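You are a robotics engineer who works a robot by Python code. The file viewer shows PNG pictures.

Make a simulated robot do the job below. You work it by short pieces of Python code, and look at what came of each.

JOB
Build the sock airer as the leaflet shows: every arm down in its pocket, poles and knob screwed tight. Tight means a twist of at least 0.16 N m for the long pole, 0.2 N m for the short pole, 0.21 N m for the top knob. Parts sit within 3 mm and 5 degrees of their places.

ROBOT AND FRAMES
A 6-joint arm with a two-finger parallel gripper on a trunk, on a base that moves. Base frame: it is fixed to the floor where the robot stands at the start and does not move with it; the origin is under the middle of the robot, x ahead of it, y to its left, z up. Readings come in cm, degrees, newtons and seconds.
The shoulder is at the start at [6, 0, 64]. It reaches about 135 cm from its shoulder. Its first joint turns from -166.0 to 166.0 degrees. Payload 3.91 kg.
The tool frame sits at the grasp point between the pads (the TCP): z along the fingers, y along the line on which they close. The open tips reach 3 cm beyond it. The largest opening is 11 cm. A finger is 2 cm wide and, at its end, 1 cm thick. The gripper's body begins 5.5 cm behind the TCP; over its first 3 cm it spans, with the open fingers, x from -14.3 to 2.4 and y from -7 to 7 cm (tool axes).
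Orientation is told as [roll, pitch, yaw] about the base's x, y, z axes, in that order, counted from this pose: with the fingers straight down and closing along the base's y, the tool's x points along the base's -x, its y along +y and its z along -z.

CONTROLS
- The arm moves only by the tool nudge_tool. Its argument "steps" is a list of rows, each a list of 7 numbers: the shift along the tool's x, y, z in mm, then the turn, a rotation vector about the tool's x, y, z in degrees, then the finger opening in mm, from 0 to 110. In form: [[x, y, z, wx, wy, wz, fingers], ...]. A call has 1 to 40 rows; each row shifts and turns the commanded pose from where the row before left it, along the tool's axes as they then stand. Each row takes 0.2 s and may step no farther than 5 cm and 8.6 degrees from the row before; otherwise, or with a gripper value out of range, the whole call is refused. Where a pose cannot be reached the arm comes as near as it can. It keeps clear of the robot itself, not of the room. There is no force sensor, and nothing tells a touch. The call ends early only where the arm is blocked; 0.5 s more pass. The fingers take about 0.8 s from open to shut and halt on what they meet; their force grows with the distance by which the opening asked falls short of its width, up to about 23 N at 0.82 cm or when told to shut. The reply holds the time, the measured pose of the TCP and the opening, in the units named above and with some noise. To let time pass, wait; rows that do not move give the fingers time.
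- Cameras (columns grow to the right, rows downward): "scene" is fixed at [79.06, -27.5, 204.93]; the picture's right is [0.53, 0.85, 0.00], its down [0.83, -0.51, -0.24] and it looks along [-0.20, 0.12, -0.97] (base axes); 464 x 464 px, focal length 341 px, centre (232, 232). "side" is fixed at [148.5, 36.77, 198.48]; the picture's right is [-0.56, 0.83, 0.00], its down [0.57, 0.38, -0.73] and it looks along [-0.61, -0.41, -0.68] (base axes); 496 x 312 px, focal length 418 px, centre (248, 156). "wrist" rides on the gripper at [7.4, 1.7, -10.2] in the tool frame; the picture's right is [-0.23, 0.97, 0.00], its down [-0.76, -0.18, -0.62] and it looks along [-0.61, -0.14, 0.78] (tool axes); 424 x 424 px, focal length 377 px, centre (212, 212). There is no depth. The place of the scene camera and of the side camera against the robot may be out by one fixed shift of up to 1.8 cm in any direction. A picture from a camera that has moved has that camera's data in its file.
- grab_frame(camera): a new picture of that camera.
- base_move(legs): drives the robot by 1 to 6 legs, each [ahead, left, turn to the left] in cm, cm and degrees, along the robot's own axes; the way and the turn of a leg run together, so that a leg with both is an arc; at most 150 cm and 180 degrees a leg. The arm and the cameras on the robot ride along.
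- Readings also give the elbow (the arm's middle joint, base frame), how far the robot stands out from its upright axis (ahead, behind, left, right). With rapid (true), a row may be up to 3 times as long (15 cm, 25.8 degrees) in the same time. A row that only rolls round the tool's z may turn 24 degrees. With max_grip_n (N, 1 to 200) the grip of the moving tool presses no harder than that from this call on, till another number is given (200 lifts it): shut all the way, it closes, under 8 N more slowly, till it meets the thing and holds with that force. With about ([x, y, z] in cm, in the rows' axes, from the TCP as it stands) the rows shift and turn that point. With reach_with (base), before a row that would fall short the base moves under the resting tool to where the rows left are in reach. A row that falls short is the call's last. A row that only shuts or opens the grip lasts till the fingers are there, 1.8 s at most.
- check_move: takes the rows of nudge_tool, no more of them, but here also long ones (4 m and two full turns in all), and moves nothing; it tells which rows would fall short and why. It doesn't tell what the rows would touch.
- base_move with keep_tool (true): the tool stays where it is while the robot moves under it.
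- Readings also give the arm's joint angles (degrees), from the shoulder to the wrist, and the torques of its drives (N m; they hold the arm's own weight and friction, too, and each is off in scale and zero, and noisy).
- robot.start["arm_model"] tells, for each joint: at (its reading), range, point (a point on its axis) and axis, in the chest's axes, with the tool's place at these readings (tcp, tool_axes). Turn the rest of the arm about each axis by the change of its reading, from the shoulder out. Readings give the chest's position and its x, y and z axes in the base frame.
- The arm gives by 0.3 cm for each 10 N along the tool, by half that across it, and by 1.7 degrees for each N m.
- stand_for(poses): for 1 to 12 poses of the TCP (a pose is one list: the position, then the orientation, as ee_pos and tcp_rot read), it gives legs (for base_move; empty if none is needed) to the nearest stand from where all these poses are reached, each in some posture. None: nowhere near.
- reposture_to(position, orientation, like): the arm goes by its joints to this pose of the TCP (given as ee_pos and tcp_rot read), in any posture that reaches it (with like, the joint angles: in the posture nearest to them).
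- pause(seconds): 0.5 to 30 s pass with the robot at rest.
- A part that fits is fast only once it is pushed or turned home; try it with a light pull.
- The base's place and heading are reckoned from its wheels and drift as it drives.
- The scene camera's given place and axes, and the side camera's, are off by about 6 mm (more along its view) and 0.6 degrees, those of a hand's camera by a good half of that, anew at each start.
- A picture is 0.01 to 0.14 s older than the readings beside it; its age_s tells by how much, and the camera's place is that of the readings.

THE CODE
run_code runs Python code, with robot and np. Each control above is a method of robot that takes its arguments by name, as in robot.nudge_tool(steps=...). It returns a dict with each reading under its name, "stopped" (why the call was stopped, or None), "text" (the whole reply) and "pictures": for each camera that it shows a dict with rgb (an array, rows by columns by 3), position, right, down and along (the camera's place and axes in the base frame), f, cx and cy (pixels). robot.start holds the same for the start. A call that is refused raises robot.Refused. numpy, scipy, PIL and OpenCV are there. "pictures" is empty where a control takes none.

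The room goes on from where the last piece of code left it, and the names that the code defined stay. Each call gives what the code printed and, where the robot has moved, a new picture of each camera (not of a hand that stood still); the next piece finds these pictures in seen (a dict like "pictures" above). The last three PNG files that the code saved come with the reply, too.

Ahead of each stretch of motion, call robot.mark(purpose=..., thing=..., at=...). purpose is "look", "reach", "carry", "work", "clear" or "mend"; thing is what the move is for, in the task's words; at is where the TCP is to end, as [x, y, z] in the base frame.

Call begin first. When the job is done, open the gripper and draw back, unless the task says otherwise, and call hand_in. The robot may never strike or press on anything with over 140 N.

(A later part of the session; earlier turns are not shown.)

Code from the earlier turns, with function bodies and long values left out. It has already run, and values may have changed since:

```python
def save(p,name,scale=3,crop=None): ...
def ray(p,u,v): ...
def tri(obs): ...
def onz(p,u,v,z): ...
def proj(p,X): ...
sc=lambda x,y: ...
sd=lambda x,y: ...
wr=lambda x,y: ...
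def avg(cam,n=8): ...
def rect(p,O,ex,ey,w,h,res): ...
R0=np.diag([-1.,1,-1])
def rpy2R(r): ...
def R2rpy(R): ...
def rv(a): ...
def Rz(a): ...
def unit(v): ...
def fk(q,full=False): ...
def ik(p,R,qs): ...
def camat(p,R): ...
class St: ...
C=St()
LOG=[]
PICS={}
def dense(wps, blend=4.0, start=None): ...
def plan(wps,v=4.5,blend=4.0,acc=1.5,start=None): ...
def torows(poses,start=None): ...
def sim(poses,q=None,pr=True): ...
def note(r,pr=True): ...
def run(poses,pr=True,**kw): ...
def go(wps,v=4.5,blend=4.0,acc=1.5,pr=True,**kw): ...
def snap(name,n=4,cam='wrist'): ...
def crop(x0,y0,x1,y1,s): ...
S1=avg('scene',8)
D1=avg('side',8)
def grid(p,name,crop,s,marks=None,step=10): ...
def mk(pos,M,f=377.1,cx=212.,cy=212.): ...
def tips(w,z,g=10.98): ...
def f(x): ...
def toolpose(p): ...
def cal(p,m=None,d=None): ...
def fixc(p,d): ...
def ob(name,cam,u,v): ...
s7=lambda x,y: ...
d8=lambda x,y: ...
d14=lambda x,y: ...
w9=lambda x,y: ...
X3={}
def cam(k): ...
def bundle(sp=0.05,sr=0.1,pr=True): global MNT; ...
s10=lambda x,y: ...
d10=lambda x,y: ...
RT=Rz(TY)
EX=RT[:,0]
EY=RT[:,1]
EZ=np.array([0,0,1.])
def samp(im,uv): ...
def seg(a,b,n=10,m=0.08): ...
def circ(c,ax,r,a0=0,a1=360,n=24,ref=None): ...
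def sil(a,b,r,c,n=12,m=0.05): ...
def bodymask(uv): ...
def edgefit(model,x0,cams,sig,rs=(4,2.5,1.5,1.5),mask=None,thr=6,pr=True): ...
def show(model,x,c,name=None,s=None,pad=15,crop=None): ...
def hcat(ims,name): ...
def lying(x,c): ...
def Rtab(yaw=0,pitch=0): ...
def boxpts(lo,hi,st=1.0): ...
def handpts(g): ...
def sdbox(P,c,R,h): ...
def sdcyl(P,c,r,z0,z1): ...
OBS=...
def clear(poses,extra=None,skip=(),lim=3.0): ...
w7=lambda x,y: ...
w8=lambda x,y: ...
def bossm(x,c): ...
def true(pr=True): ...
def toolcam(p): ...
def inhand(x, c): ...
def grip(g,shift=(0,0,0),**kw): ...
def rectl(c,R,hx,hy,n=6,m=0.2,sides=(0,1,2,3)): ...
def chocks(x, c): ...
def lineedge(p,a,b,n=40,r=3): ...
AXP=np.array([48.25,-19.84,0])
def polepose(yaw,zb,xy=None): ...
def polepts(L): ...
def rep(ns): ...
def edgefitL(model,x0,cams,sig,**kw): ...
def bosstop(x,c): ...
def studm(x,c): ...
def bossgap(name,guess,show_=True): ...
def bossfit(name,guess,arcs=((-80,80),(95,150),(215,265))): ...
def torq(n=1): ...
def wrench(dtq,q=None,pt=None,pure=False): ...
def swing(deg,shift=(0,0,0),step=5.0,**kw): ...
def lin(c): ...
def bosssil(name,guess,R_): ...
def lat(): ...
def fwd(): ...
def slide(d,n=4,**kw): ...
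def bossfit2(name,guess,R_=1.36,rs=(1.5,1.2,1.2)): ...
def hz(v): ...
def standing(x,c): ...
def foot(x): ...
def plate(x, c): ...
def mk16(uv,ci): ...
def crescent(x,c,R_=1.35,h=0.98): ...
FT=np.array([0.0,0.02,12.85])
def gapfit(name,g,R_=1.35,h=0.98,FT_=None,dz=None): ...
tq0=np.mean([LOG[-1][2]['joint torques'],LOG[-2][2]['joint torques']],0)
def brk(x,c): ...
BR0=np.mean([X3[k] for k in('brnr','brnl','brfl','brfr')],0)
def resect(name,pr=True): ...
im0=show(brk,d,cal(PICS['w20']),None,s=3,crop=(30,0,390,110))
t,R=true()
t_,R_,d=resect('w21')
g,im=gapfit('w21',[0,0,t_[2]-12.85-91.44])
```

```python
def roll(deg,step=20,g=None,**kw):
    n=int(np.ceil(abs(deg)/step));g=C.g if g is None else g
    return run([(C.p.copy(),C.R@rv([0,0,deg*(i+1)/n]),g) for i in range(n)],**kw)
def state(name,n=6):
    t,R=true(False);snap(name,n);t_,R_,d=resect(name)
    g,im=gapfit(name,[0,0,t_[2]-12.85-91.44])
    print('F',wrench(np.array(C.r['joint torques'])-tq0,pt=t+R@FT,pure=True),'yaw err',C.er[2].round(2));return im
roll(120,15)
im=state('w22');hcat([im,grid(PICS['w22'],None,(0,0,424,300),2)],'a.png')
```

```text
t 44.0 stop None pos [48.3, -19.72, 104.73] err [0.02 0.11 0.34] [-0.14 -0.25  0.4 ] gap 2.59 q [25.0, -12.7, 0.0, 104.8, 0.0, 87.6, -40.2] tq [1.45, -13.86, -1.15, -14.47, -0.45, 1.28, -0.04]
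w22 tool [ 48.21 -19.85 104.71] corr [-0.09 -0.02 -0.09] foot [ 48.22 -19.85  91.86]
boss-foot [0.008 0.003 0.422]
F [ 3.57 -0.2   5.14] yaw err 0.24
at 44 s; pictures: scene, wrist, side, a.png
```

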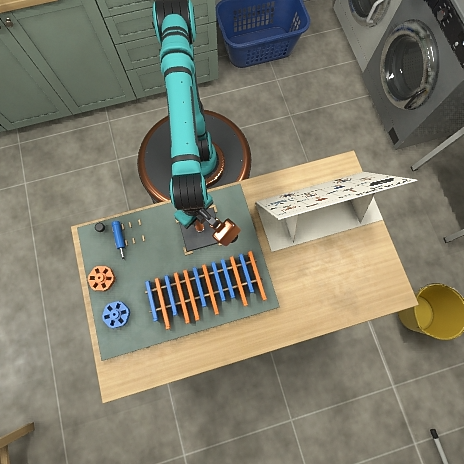

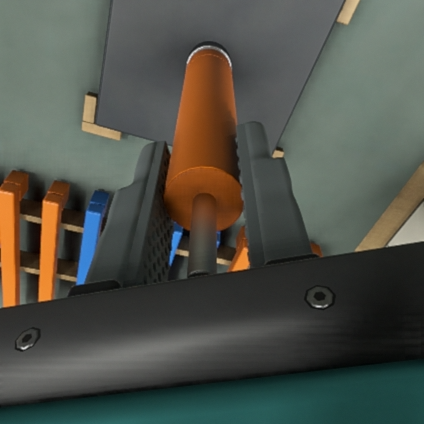

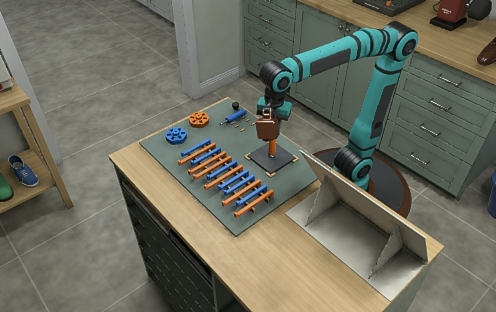

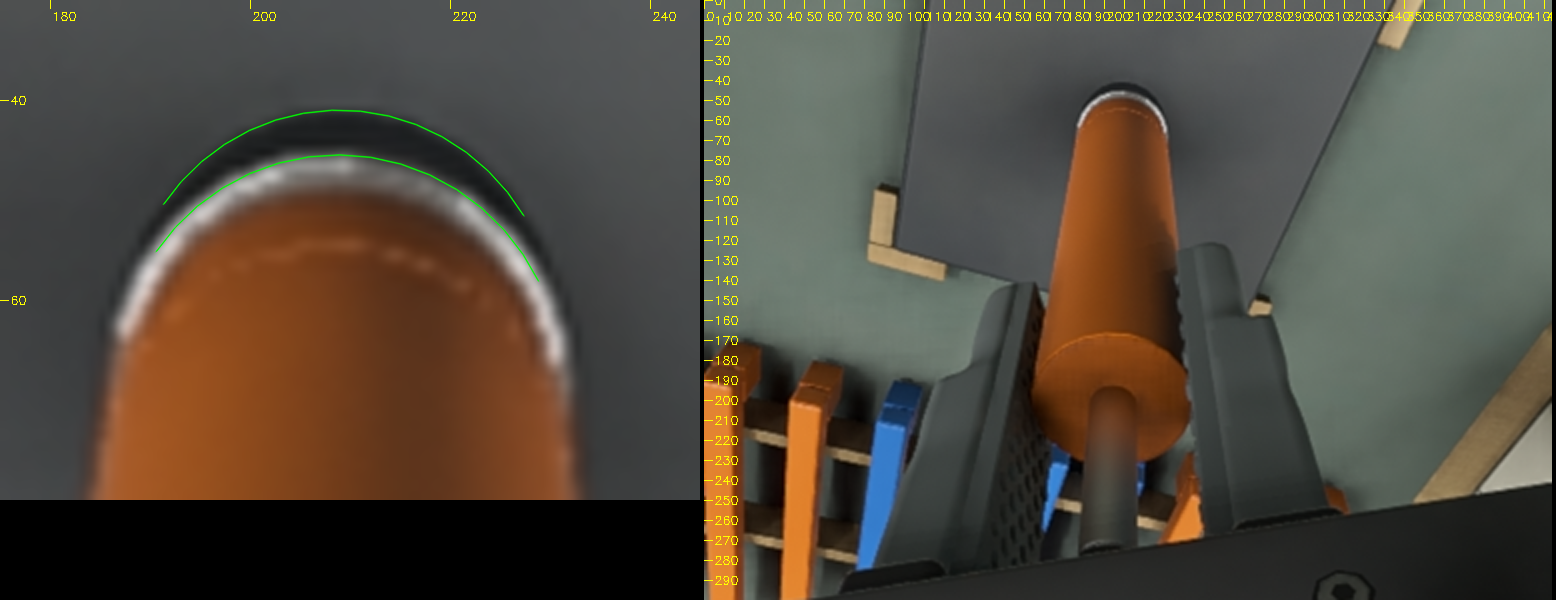

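```python
roll(205,20)
im=state('w23');hcat([im,grid(PICS['w23'],None,(0,0,424,300),2,step=0)],'a.png')
def cres(name):
    im=np.asarray(PICS[name]['rgb'],float)@[.3,.59,.11];pr=im[36:54,203:214].mean(1);return pr.round(0)
for k in('w20','w21','w22','w23'): print(k,cres(k))
```

```text
t 46.7 stop None pos [48.19, -19.61, 104.68] err [-0.09  0.22  0.29] [-0.2   0.03  0.1 ] gap 2.59 q [24.9, -12.7, 0.0, 104.9, -0.1, 87.7, 165.0] tq [-2.02, -9.99, -0.92, -16.31, 0.85, 0.04, 0.02]
w23 tool [ 48.22 -19.89 104.75] corr [ 0.04 -0.2   0.14] foot [ 48.2  -19.94  91.9 ]
boss-foot [-0.026 -0.041  0.46 ]
F [-1.68 -2.16  5.38] yaw err 0.0
w20 [ 67.  67.  66.  65.  48.  32.  31.  31.  68. 120. 116. 108.  92.  77.
  74.  76.  77.  81.]
w21 [ 67.  65.  63.  64.  60.  39.  30.  30.  35.  83. 135. 130. 115.  82.
  70.  74.  74.  77.]
w22 [ 74.  73.  72.  72.  71.  47.  32.  33.  34.  74. 127. 114.  95.  68.
  59.  63.  63.  68.]
w23 [ 80.  78.  75.  73.  72.  66.  40.  31.  33.  36.  66. 100.  93.  62.
  48.  49.  50.  52.]
at 47 s; pictures: scene, wrist, side, a.png
```

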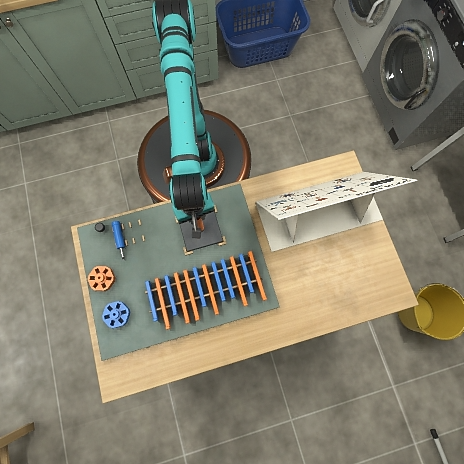

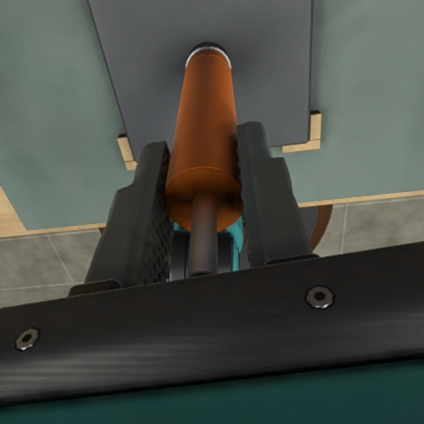

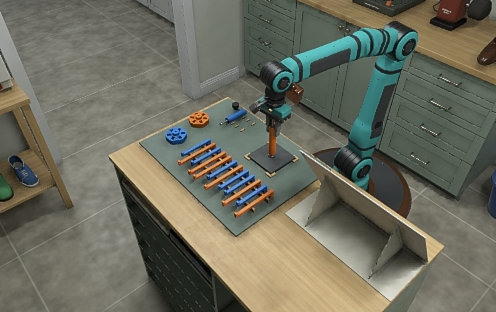

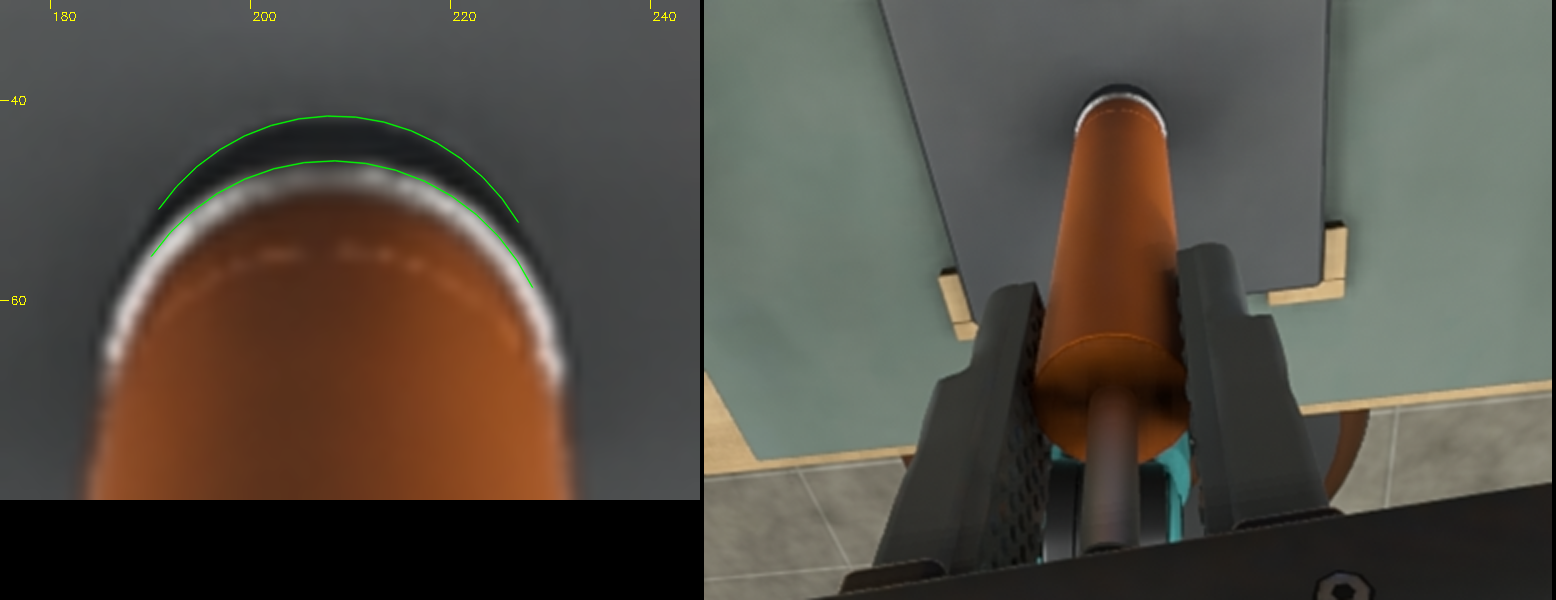

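```python
run([(C.p+[0,0,0.18],C.R,0),(C.p+[0,0,0.38],C.R,0)])
im=state('w24');hcat([im,grid(PICS['w24'],None,(0,0,424,300),2,step=0)],'a.png');print(cres('w24'))
```

```text
t 47.4 stop None pos [48.22, -19.59, 104.68] err [-0.06  0.24 -0.09] [-0.18  0.13  0.  ] gap 2.59 q [24.9, -12.7, 0.0, 104.9, -0.1, 87.7, 165.2] tq [-1.0, -15.75, -0.91, -22.5, 0.8, -0.3, -0.04]
w24 tool [ 48.2  -19.8  104.74] corr [-0.03 -0.13  0.13] foot [ 48.18 -19.85  91.89]
boss-foot [-0.021 -0.041  0.451]
F [-2.36 -1.66 -5.77] yaw err -0.1
[ 80.  77.  75.  73.  70.  62.  38.  31.  33.  36.  67. 102.  95.  65.
  51.  51.  53.  53.]
at 48 s; pictures: scene, wrist, side, a.png
```

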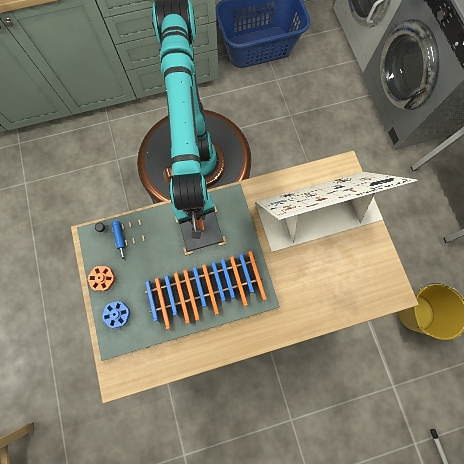

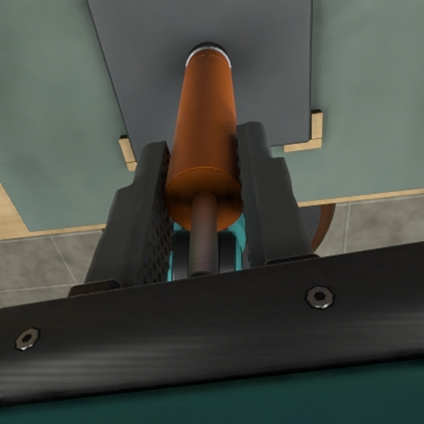

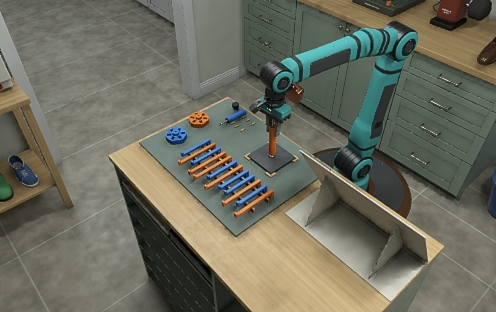

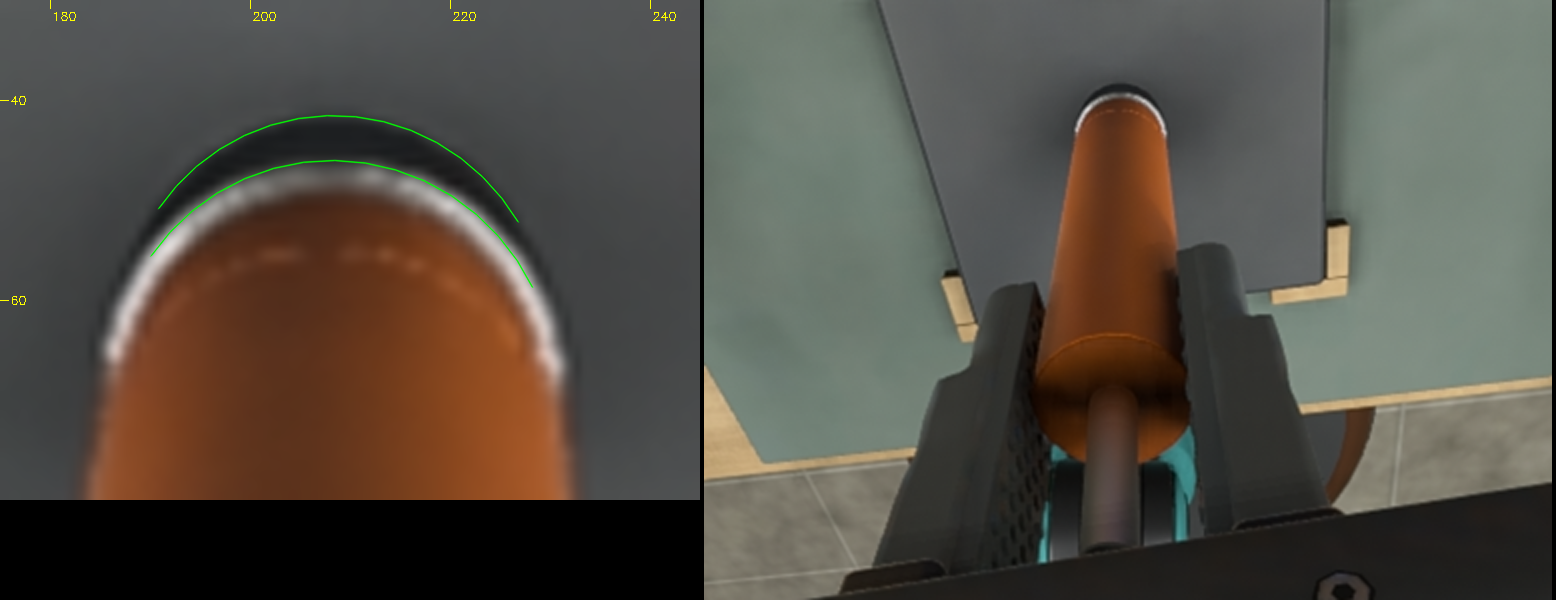

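```python
def rollposes(p,R,deg,g,step=23.5,dz=0):
    if dz==0:
        n=int(np.ceil(abs(deg)/step));return [(p.copy(),R@rv([0,0,deg*(i+1)/n]),g) for i in range(n)]
    s_=np.sign(deg)*8;a=[(p+[0,0,dz],R@rv([0,0,s_]),g)]
    return a+rollposes(a[0][0],a[0][1],deg-s_,g,step)
def stroke(N,back=332,fwd_=332,gopen=38,dz=-0.1,z0=0):
    p=C.p+[0,0,z0]
    a=[(C.p.copy(),C.R,gopen)]+rollposes(C.p,C.R,-back,gopen,dz=z0)
    p,R=a[-1][:2];a+=[(p,R,0)]+rollposes(p,R,fwd_,0,22,dz)
    return run(a,max_grip_n=N)
run([(C.p+[0,0,-0.18],C.R,0)],pr=False)
stroke(14,330,330)
im=state('w25');hcat([im,grid(PICS['w25'],None,(0,0,424,300),2,step=0)],'a.png');print(cres('w25'))
```

```text
t 56.3 stop None pos [48.26, -19.69, 104.63] err [-0.02  0.14  0.14] [-0.12 -0.08 -0.2 ] gap 2.6 q [25.0, -12.8, 0.0, 105.1, -0.1, 87.5, 165.3] tq [1.82, -15.54, -1.59, -18.72, -0.67, 1.46, 0.07]
w25 tool [ 48.22 -19.85 104.63] corr [ 0.09 -0.09  0.  ] foot [ 48.26 -19.93  91.78]
boss-foot [-0.097 -0.065  0.339]
F [ 4.27  0.19 -1.93] yaw err -0.18
[ 84.  82.  80.  78.  76.  75.  73.  60.  37.  32.  33.  43.  88. 122.
  92.  52.  47.  50.]
at 56 s; pictures: scene, wrist, side, a.png
```

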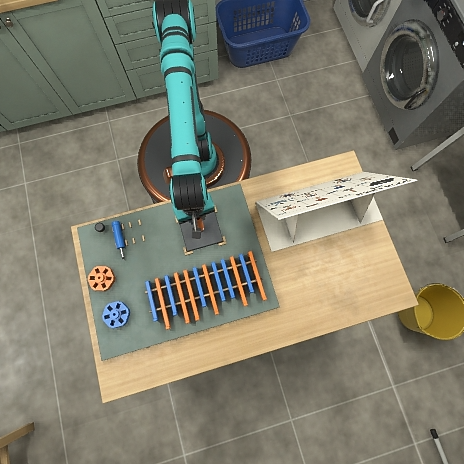

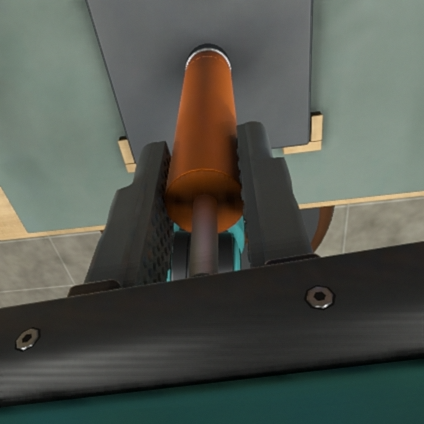

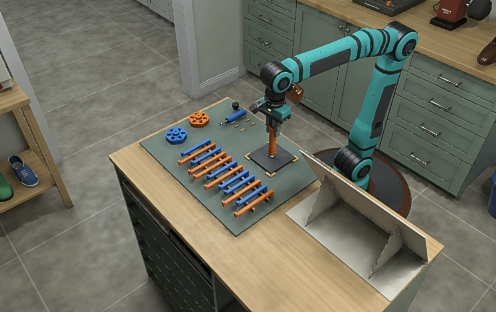

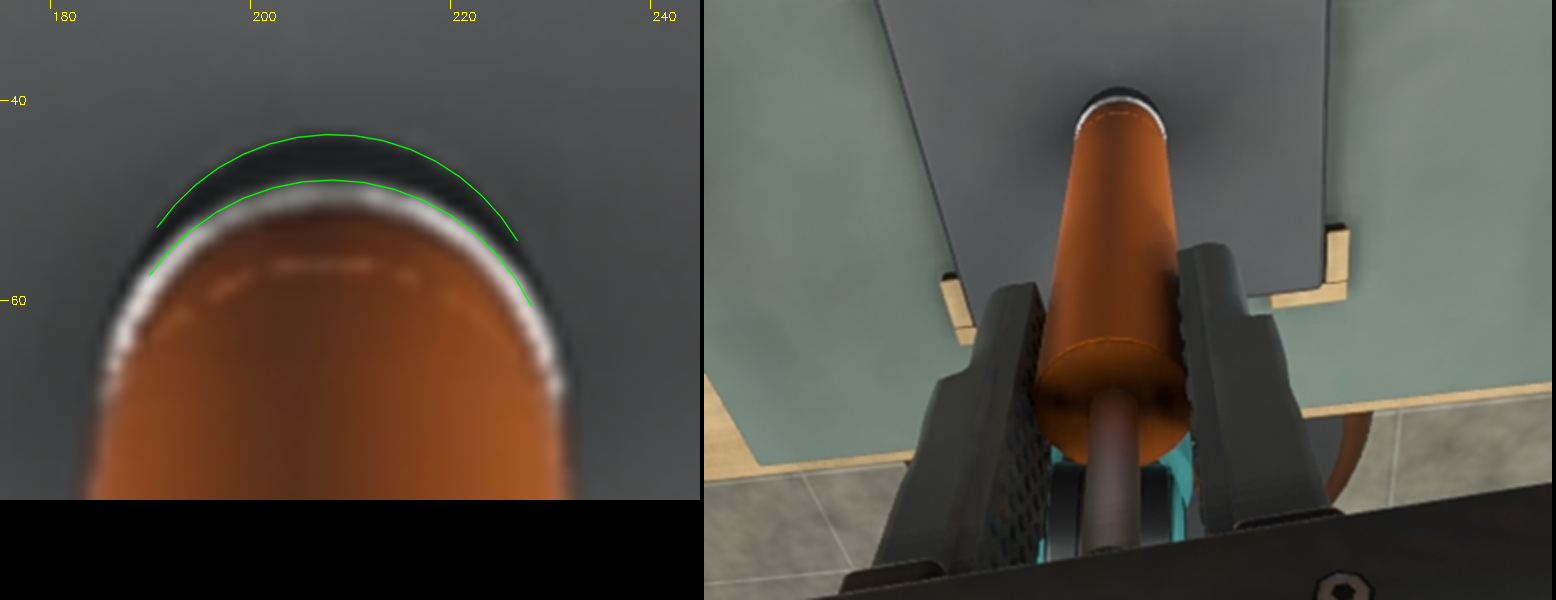

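```python
def topz(name,g=None):
    tc=toolcam(PICS[name]);x=edgefitL(standing,[0,0,-0.1,0,0,12.94] if g is None else g,[tc],[.3,.3,.3,.5,.5,.01],rs=(4,2,1.5),thr=0.5,pr=False)
    t_,R_,d=resect(name,False);print(name,'inhand',x.round(2),'top',(t_+R_@x[:3]).round(2));return x
stroke(14,331,331,dz=-0.12)
im=state('w26');hcat([im,grid(PICS['w26'],None,(0,0,424,300),2,step=0)],'a.png');print(cres('w26'))
for k in('w21','w23','w24','w25','w26'): topz(k)
```

```text
t 64.8 stop None pos [48.2, -19.65, 104.52] err [-0.08  0.18  0.15] [-0.2   0.04 -0.3 ] gap 2.64 q [24.9, -12.8, 0.0, 105.2, -0.2, 87.3, 165.5] tq [-0.55, -15.79, -0.81, -19.45, 0.03, 1.06, 0.09]
w26 tool [ 48.26 -19.83 104.5 ] corr [ 0.19 -0.13  0.11] foot [ 48.27 -19.91  91.65]
boss-foot [-0.105 -0.056  0.212]
F [ 2.26 -1.32 -2.71] yaw err -0.32
[ 84.  82.  81.  79.  77.  75.  74.  74.  53.  33.  32.  32.  58. 109.
 115.  66.  45.  49.]
w21 inhand [-0.04 -0.02 -0.09  0.67  0.37 12.94] top [ 48.13 -19.79 104.98]
w23 inhand [-3.000e-02 -1.000e-02 -1.000e-01  5.000e-01  7.000e-02  1.294e+01] top [ 48.19 -19.87 104.85]
w24 inhand [-3.000e-02 -1.000e-02 -1.000e-01  5.200e-01  7.000e-02  1.294e+01] top [ 48.17 -19.78 104.84]
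w25 inhand [-7.000e-02 -1.000e-02 -1.400e-01  3.600e-01 -5.000e-02  1.294e+01] top [ 48.15 -19.83 104.77]
w26 inhand [-0.08 -0.02 -0.14  0.29 -0.06 12.94] top [ 48.18 -19.79 104.64]
at 65 s; pictures: scene, wrist, side, a.png
```

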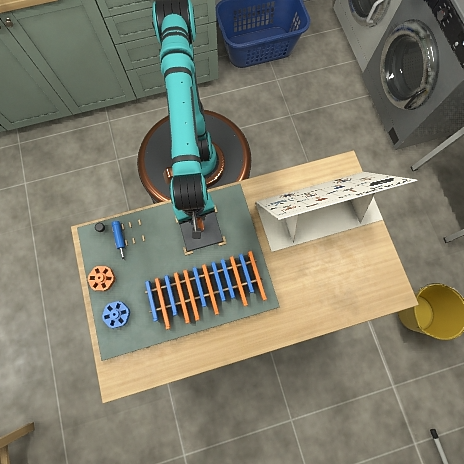

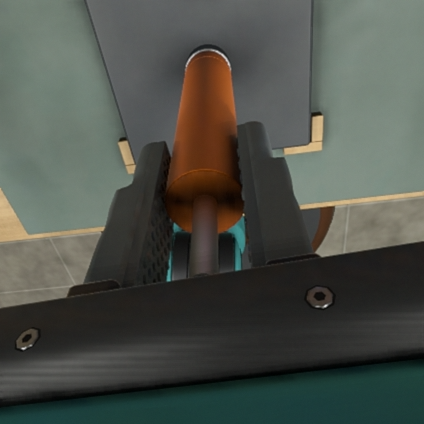

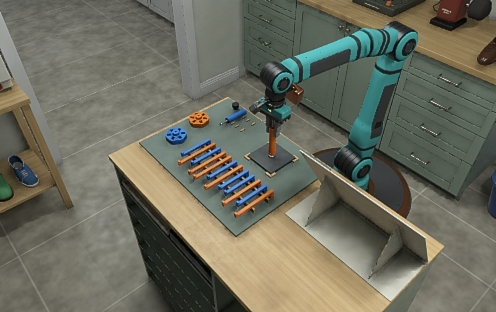

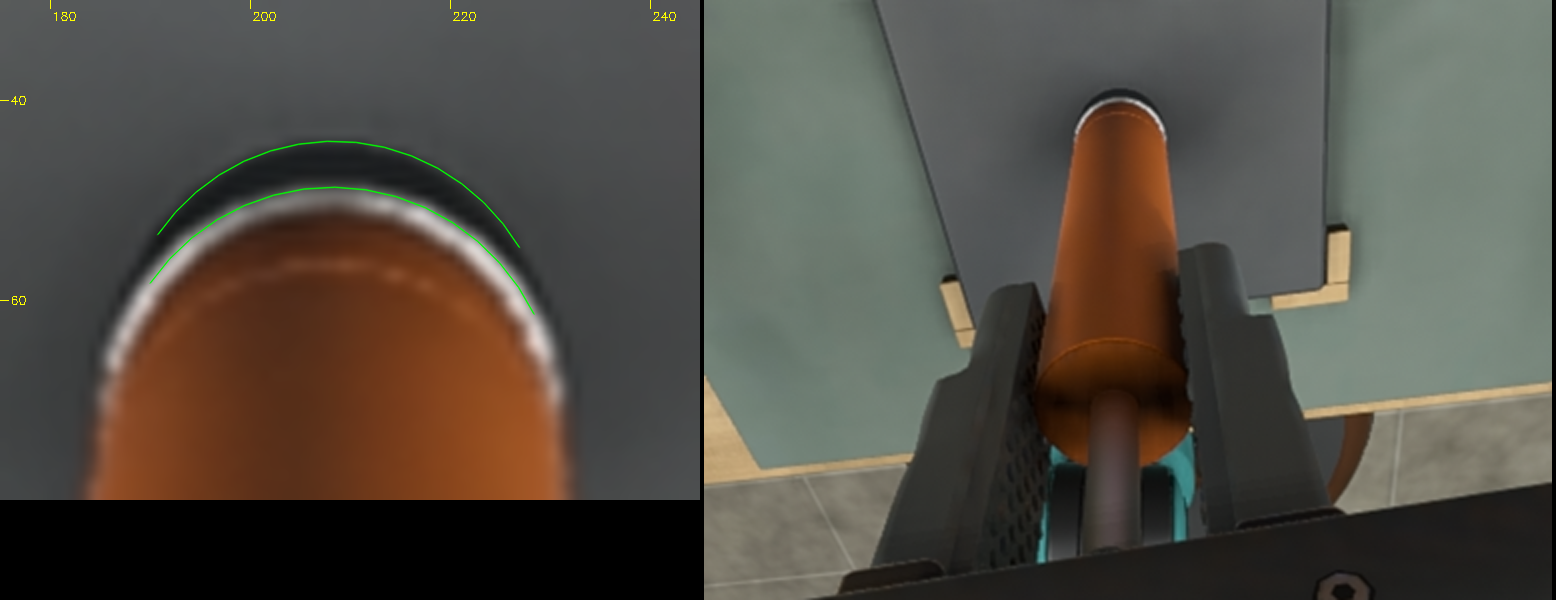

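```python
stroke(14,331,331,dz=-0.14)
im=state('w27');hcat([im,grid(PICS['w27'],None,(0,0,424,300),2,step=0)],'a.png');print(cres('w27'));topz('w27')
```

```text
t 73.0 stop None pos [48.2, -19.65, 104.47] err [-0.08  0.18  0.24] [-0.23 -0.16  0.1 ] gap 2.64 q [24.9, -12.8, 0.0, 105.3, -0.2, 87.2, 165.1] tq [-0.06, -14.96, -1.1, -18.0, 0.11, 1.1, -0.04]
w27 tool [ 48.23 -19.85 104.47] corr [-0.01 -0.15  0.04] foot [ 48.29 -19.94  91.62]
boss-foot [-0.118 -0.078  0.176]
F [ 2.3  -1.54 -0.29] yaw err 0.01
[ 83.  82.  81.  79.  77.  74.  73.  73.  68.  41.  29.  31.  36.  72.
 106.  68.  42.  46.]
w27 inhand [-0.04 -0.   -0.13 -0.05 -0.16 12.94] top [ 48.19 -19.84 104.59]
at 73 s; pictures: scene, wrist, side, a.png
```

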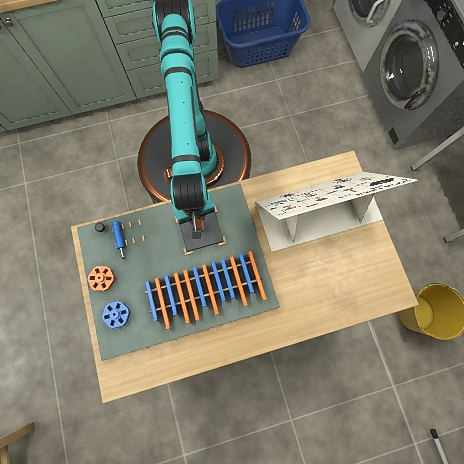

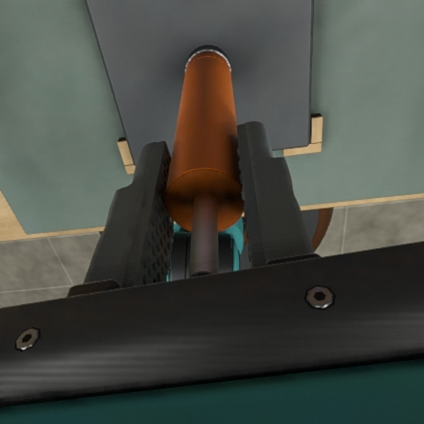

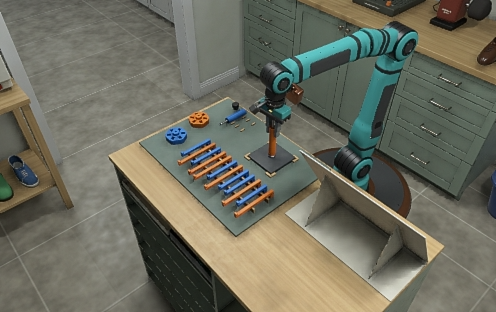

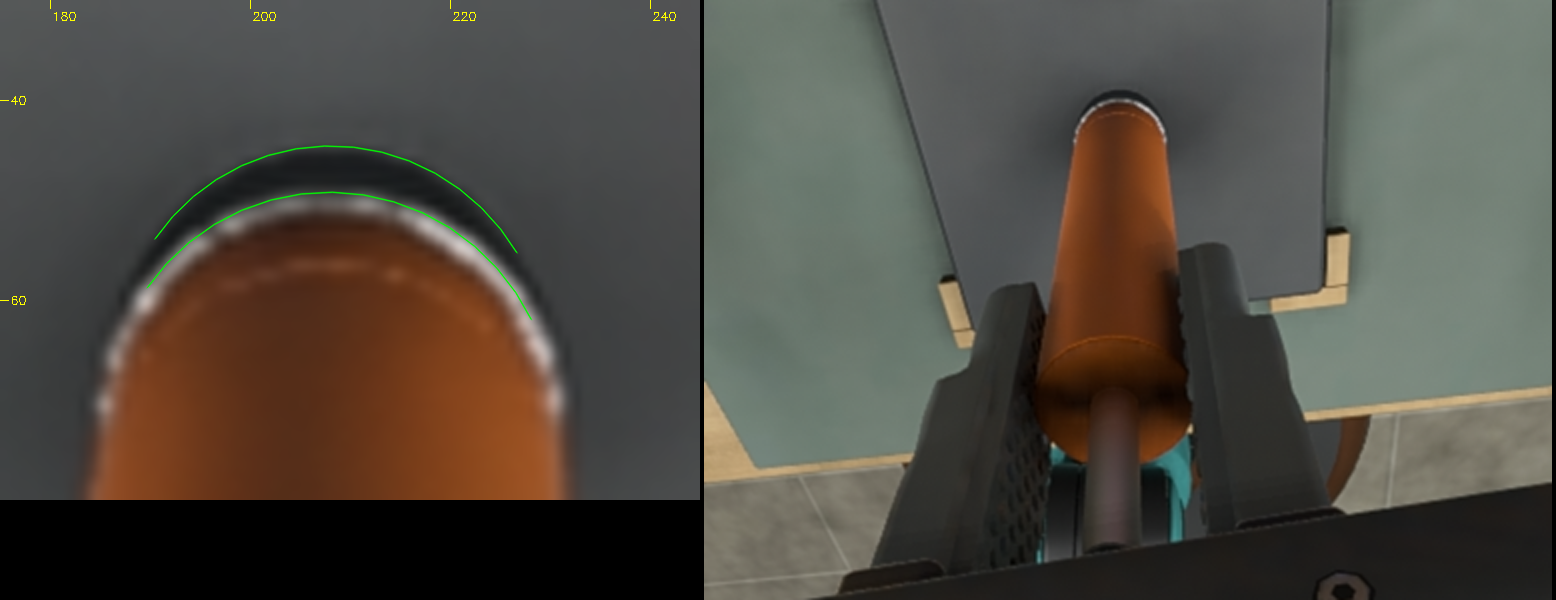

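```python
stroke(14,331,331,dz=-0.08)
im=state('w28');hcat([im,grid(PICS['w28'],None,(0,0,424,300),2,step=0)],'a.png');print(cres('w28'));topz('w28')
```

```text
t 81.2 stop None pos [48.19, -19.59, 104.44] err [-0.09  0.24  0.29] [0.03 0.2  0.7 ] gap 2.65 q [25.0, -12.7, 0.0, 105.3, -0.1, 87.5, 164.4] tq [-0.39, -13.16, -1.29, -18.83, 0.23, 0.23, 0.25]
w28 tool [ 48.2  -19.83 104.38] corr [ 0.07 -0.17  0.14] foot [ 48.15 -19.86  91.53]
boss-foot [ 0.072 -0.035  0.091]
F [-0.28 -0.73  0.16] yaw err 0.7
[78. 76. 73. 71. 70. 65. 40. 30. 32. 37. 63. 84. 58. 45. 47. 47. 53. 67.]
w28 inhand [ 1.000e-02 -2.000e-02 -9.000e-02  4.700e-01  8.000e-02  1.294e+01] top [ 48.21 -19.81 104.47]
at 81 s; pictures: scene, wrist, side, a.png
```

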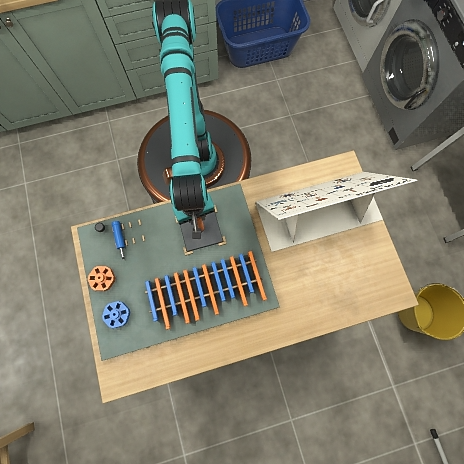

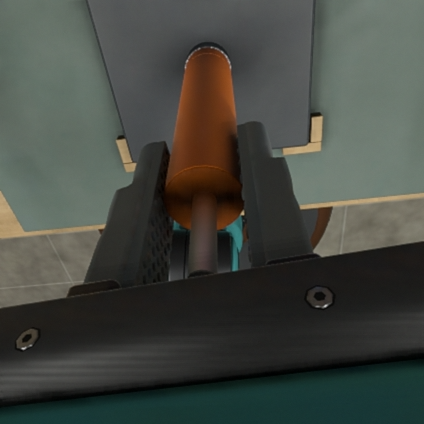

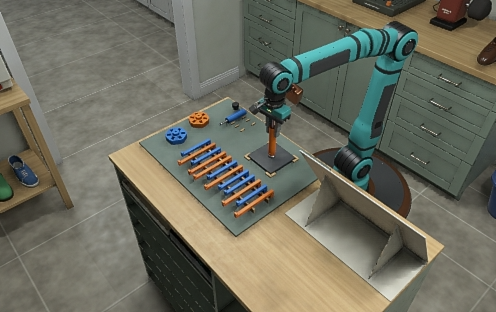

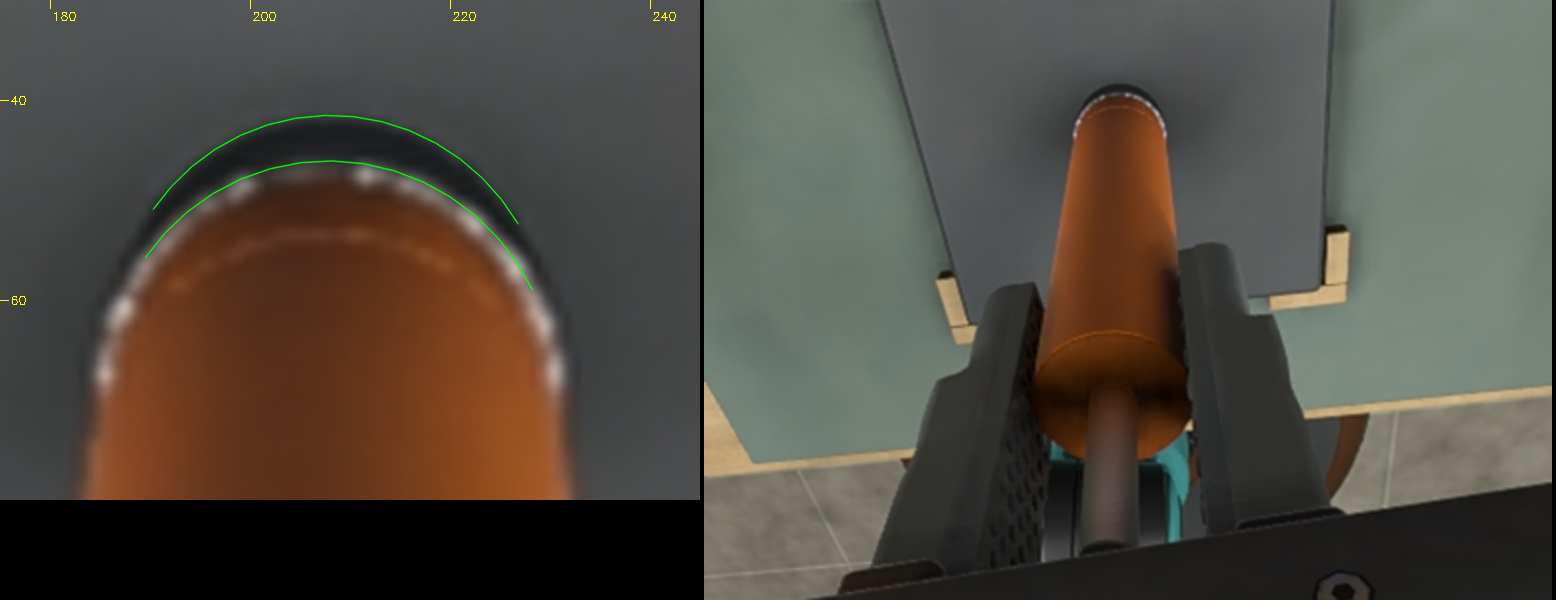

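```python
print('free j7',np.mean([l[2]['joint torques'][6] for l in LOG[:-1]]).round(3),np.std([l[2]['joint torques'][6] for l in LOG[:-1]]).round(3))
rs=[robot.pause(seconds=0.5) for i in range(5)]
print([(r['joint torques'][6],r['joint angles'][6]) for r in rs])
```

```text
free j7 0.051 0.078
[(0.25, 164.5), (0.32, 164.5), (0.35, 164.5), (0.26, 164.5), (0.17, 164.5)]
at 84 s; pictures: scene, wrist, side
```

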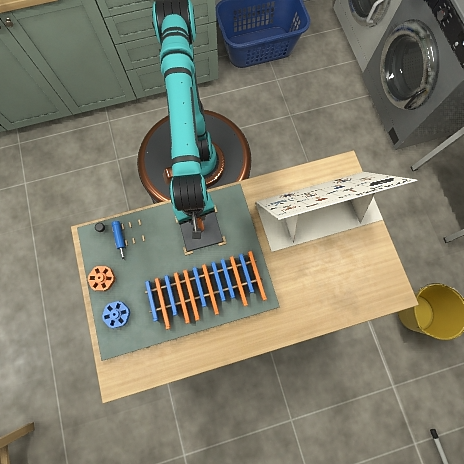

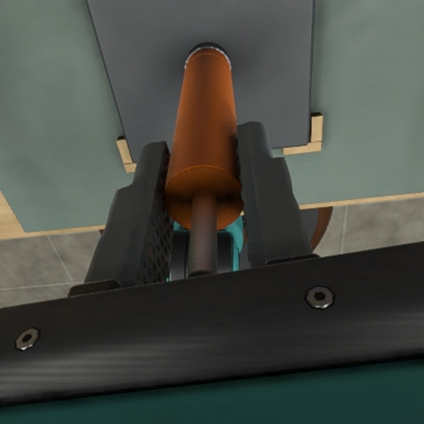

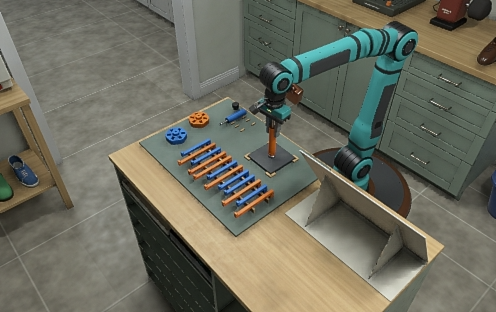

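```python
# hub params: centre of top face (3), yaw, pocket r0, r1, half width, flat dist, corner dist, boss r, boss h, hole r, thickness
def hubm(x,c,pk=range(6),outer=True,boss=True,side=False):
    o=np.asarray(x[:3]);out=[]
    for k in pk:
        R=Rz(x[3]+60*k);out+=rectl(o+R@[(x[4]+x[5])/2,0,0],R,(x[5]-x[4])/2,x[6],5,0.2)
    if outer:
        for k in range(6):
            R=Rz(x[3]+60*k+30);out.append(seg(o+R@[x[7],-1.3,0],o+R@[x[7],1.3,0],6,0))
            R=Rz(x[3]+60*k);out.append(seg(o+R@[x[8],-0.35,0],o+R@[x[8],0.35,0],3,0))
    if boss:
        v=c['position']-o
        out+=[circ(o+[0,0,x[10]],EZ,x[9],-70,70,10,v),circ(o+[0,0,x[10]],EZ,x[11],0,330,12),circ(o,EZ,x[9],-50,50,7,v)]
    return out
c0=cam('w0')
for n,uv in(('o',[(203.6,173.3),(211,205.8)]),('b',[(203,256.4),(237.5,257.6)])):
    a,b=[onz(c0,*u,91.25) for u in uv];print(n,a,b,np.degrees(np.arctan2(*(b-a)[1::-1])),np.linalg.norm(b-a))
a,b=[onz(c0,*u,91.25) for u in [(203.6,173.3),(211,205.8)]]
ho=edgefitL(hubm,np.r_[X3['ohub'][:2],91.25,np.degrees(np.arctan2(*(b-a)[1::-1])),1.9,3.6,0.6,3.85,4.25,1.35,1.3,0.45],[c0],[.3,.3,.001,3,.3,.3,.2,.3,.3,.2,.3,.1],rs=(2.5,1.5,1.2))
a,b=[onz(c0,*u,91.25) for u in [(203,256.4),(237.5,257.6)]]
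hb=edgefitL(hubm,np.r_[X3['bhub'][:2],91.25,np.degrees(np.arctan2(*(b-a)[1::-1])),ho[4:]],[c0],[.3,.3,.001,3,.3,.3,.2,.3,.3,.2,.3,.1],rs=(2.5,1.5,1.2))
hcat([show(hubm,ho,c0,None,s=8,pad=8),show(hubm,hb,c0,None,s=8,pad=8)],'a.png')
```

```text
o [ 43.28381415 -56.26518801  91.25      ] [ 48.78728793 -56.53905304  91.25      ] -2.8488148897722763 5.5102836303848015
b [ 58.30876477 -60.05469749  91.25      ] [ 59.79677514 -54.7892663   91.25      ] 74.2197130079129 5.471648787292999
fit [ 46.02  -56.417  91.25   -2.871   1.884   3.596   0.625   3.958   4.199
   1.338   1.198   0.438] n 198 medres 0.07 inl 1.0
fit [ 59.057 -57.44   91.25   74.262   1.886   3.6     0.615   3.949   4.184
   1.341   1.201   0.418] n 172 medres 0.08 inl 0.99
at 84 s; pictures: a.png
```

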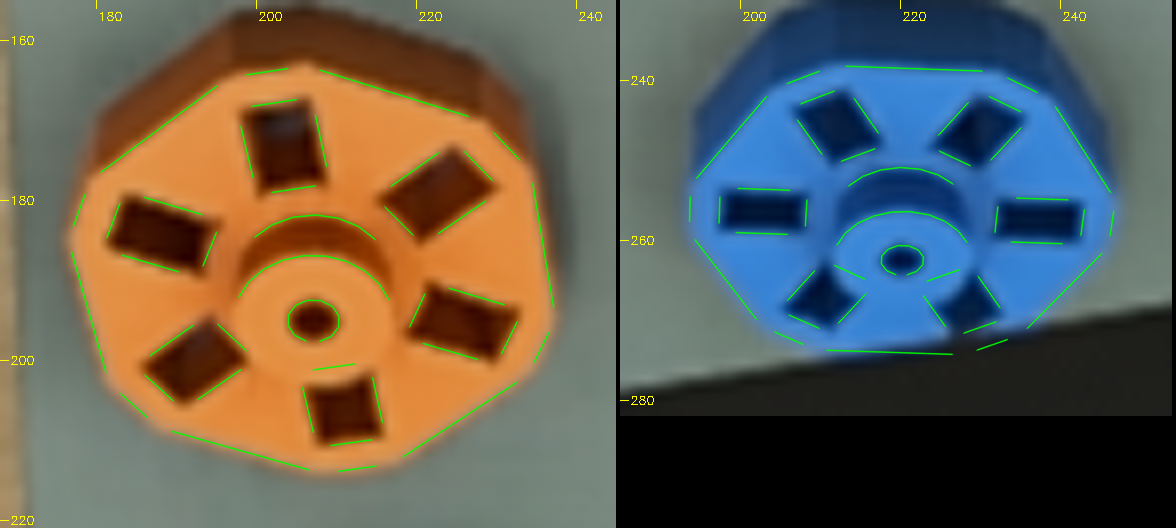

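```python
robot.mark(purpose='clear',thing='long pole',at=(C.p+[0,0,9]).round(1).tolist())
run([(C.p.copy(),C.R,60)],max_grip_n=200)
true();snap('w29',10)
def Ry_(yaw): return Rz(yaw)@R0
OBS['pole']=lambda P:np.minimum(sdcyl(P,AXP,1.34,91,104.45),sdcyl(P,AXP,0.4,91,108.6))
ph=np.r_[ho[:2],92.45];yh=-122.9
wps=[(C.p+[0,0,9.5],Ry_(-180),80),(np.r_[(C.p[:2]+ph[:2])/2,111],Ry_(-150),100),(ph+[0,0,5],Ry_(yh),104)]
a=plan(wps,blend=[3,12]);sim(a);clear(a)
robot.mark(purpose='reach',thing='orange hub',at=ph.round(1).tolist())
run(a);true();snap('w30',6)
save(PICS['w29'],'a.png',3,(0,0,424,310));save(PICS['w30'],'b.png',3,(0,0,424,310))
```

```text
t 84.5 stop None pos [48.21, -19.58, 104.43] err [-0.07  0.25  0.28] [-0.03  0.41  0.1 ] gap 6.02 q [24.9, -12.6, 0.0, 105.2, -0.1, 87.5, 165.0] tq [0.05, -13.29, -1.26, -18.13, -0.02, 0.13, 0.11]
true [ 48.27 -19.64 104.25] true-cmd [-0.01  0.19  0.1 ] [-0.1   0.14  0.09]
sim 14 ok True min [ 25.2 -12.2   0.   89.1  -0.   81.3  68.3] max [ 54.6   9.6   0.  103.8  -0.   96.2 163.4] end [54.6  9.6  0.  89.1 -0.  81.3 68.3] maxstep 11.199999999999989
clear {('body', 'pole'): 2.46, ('fing', 'pole'): 1.72, ('fing', 'ohub'): 1.85}
t 87.9 stop None pos [46.12, -56.14, 97.64] err [0.1  0.28 0.19] [0.14 0.03 0.3 ] gap 10.31 q [54.6, 9.1, 0.0, 89.2, 0.2, 81.6, 67.9] tq [-0.25, -35.91, -1.23, -18.94, -0.11, -0.02, 0.2]
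true [ 46.18 -56.18  97.62] true-cmd [0.16 0.24 0.17] [ 0.37 -0.2   0.37]
at 88 s; pictures: scene, wrist, side, a.png, b.png
```

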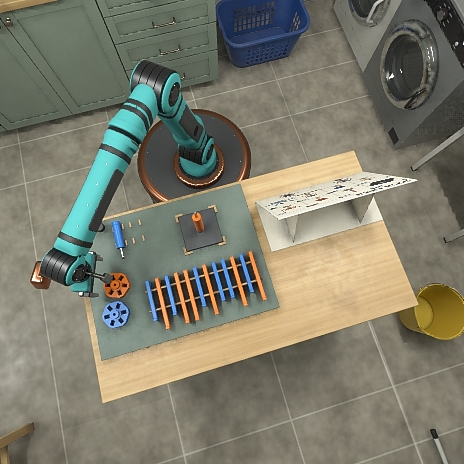

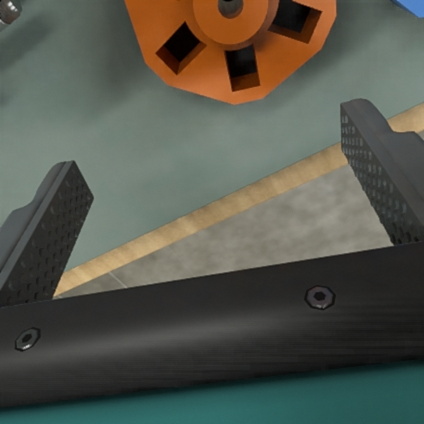

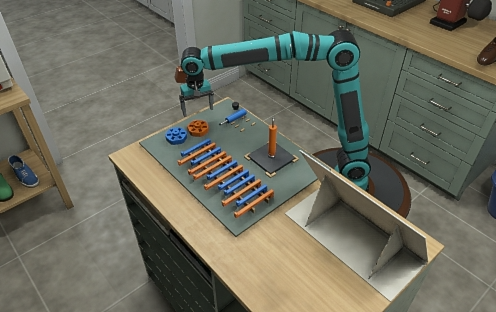

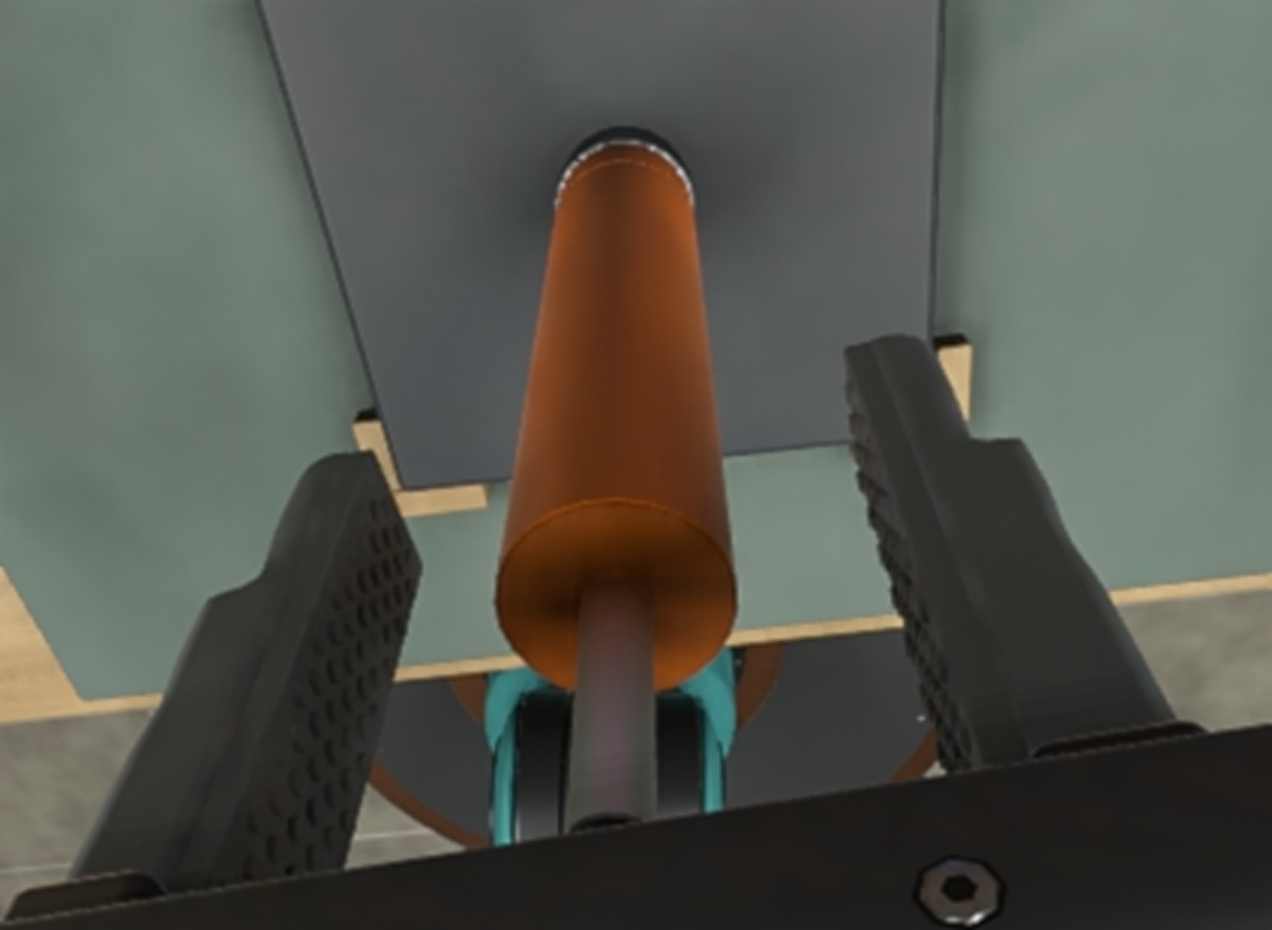

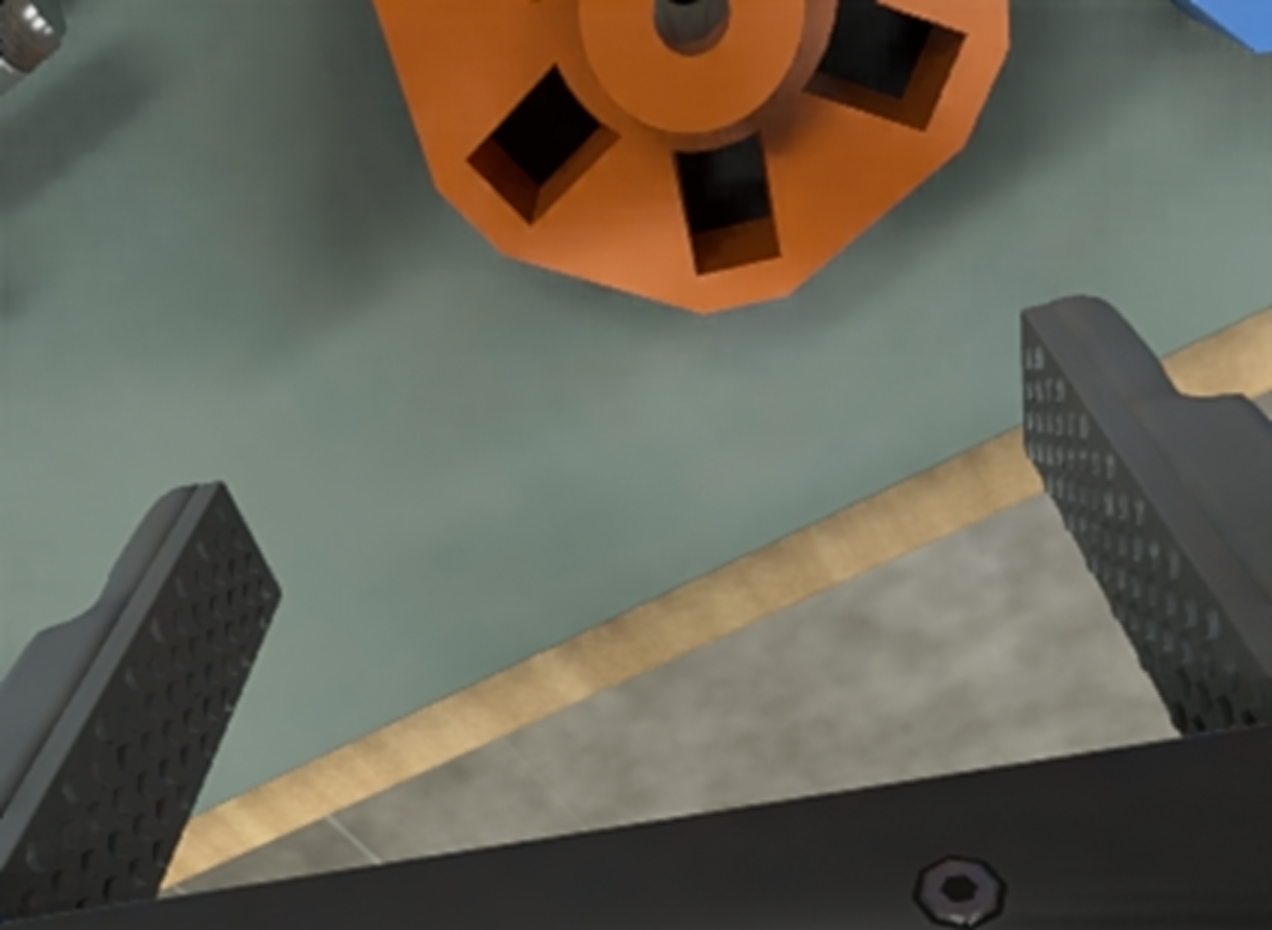

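```python
S3=avg('scene',6);D3=avg('side',6)
hcat([grid(S1,None,(70,200,200,350),6),grid(S3,None,(70,200,200,350),6)],'a.png')
hcat([grid(D1,None,(150,80,270,180),7),grid(D3,None,(150,80,270,180),7)],'b.png')
c=cal(PICS['w30'])
g=onz(c,691/3,15/3,92.45);a,b=onz(c,738/3,265/3,91.25),onz(c,718/3,142/3,91.25);print(g,a,b,np.degrees(np.arctan2(*(a-b)[1::-1])))
ho2=edgefitL(hubm,np.r_[g[:2],91.25,np.degrees(np.arctan2(*(a-b)[1::-1])),ho[4:]],[c],[.3,.3,.3,3,.05,.05,.05,.01,.05,.05,.05,.05],rs=(4,2.5,1.5,1.2),thr=0.5)
show(hubm,ho2,c,'c.png',s=5)
```

```text
[ 50.26886483 -53.38360689  92.45      ] [ 48.38580529 -56.39614927  91.25      ] [ 49.34685536 -54.93735034  91.25      ] -123.37670928447581
fit [  50.293  -53.387   91.206 -122.332    1.881    3.613    0.638    3.957
    4.198    1.338    1.188    0.473] n 91 medres 0.09 inl 0.96
at 88 s; pictures: a.png, b.png, c.png
```

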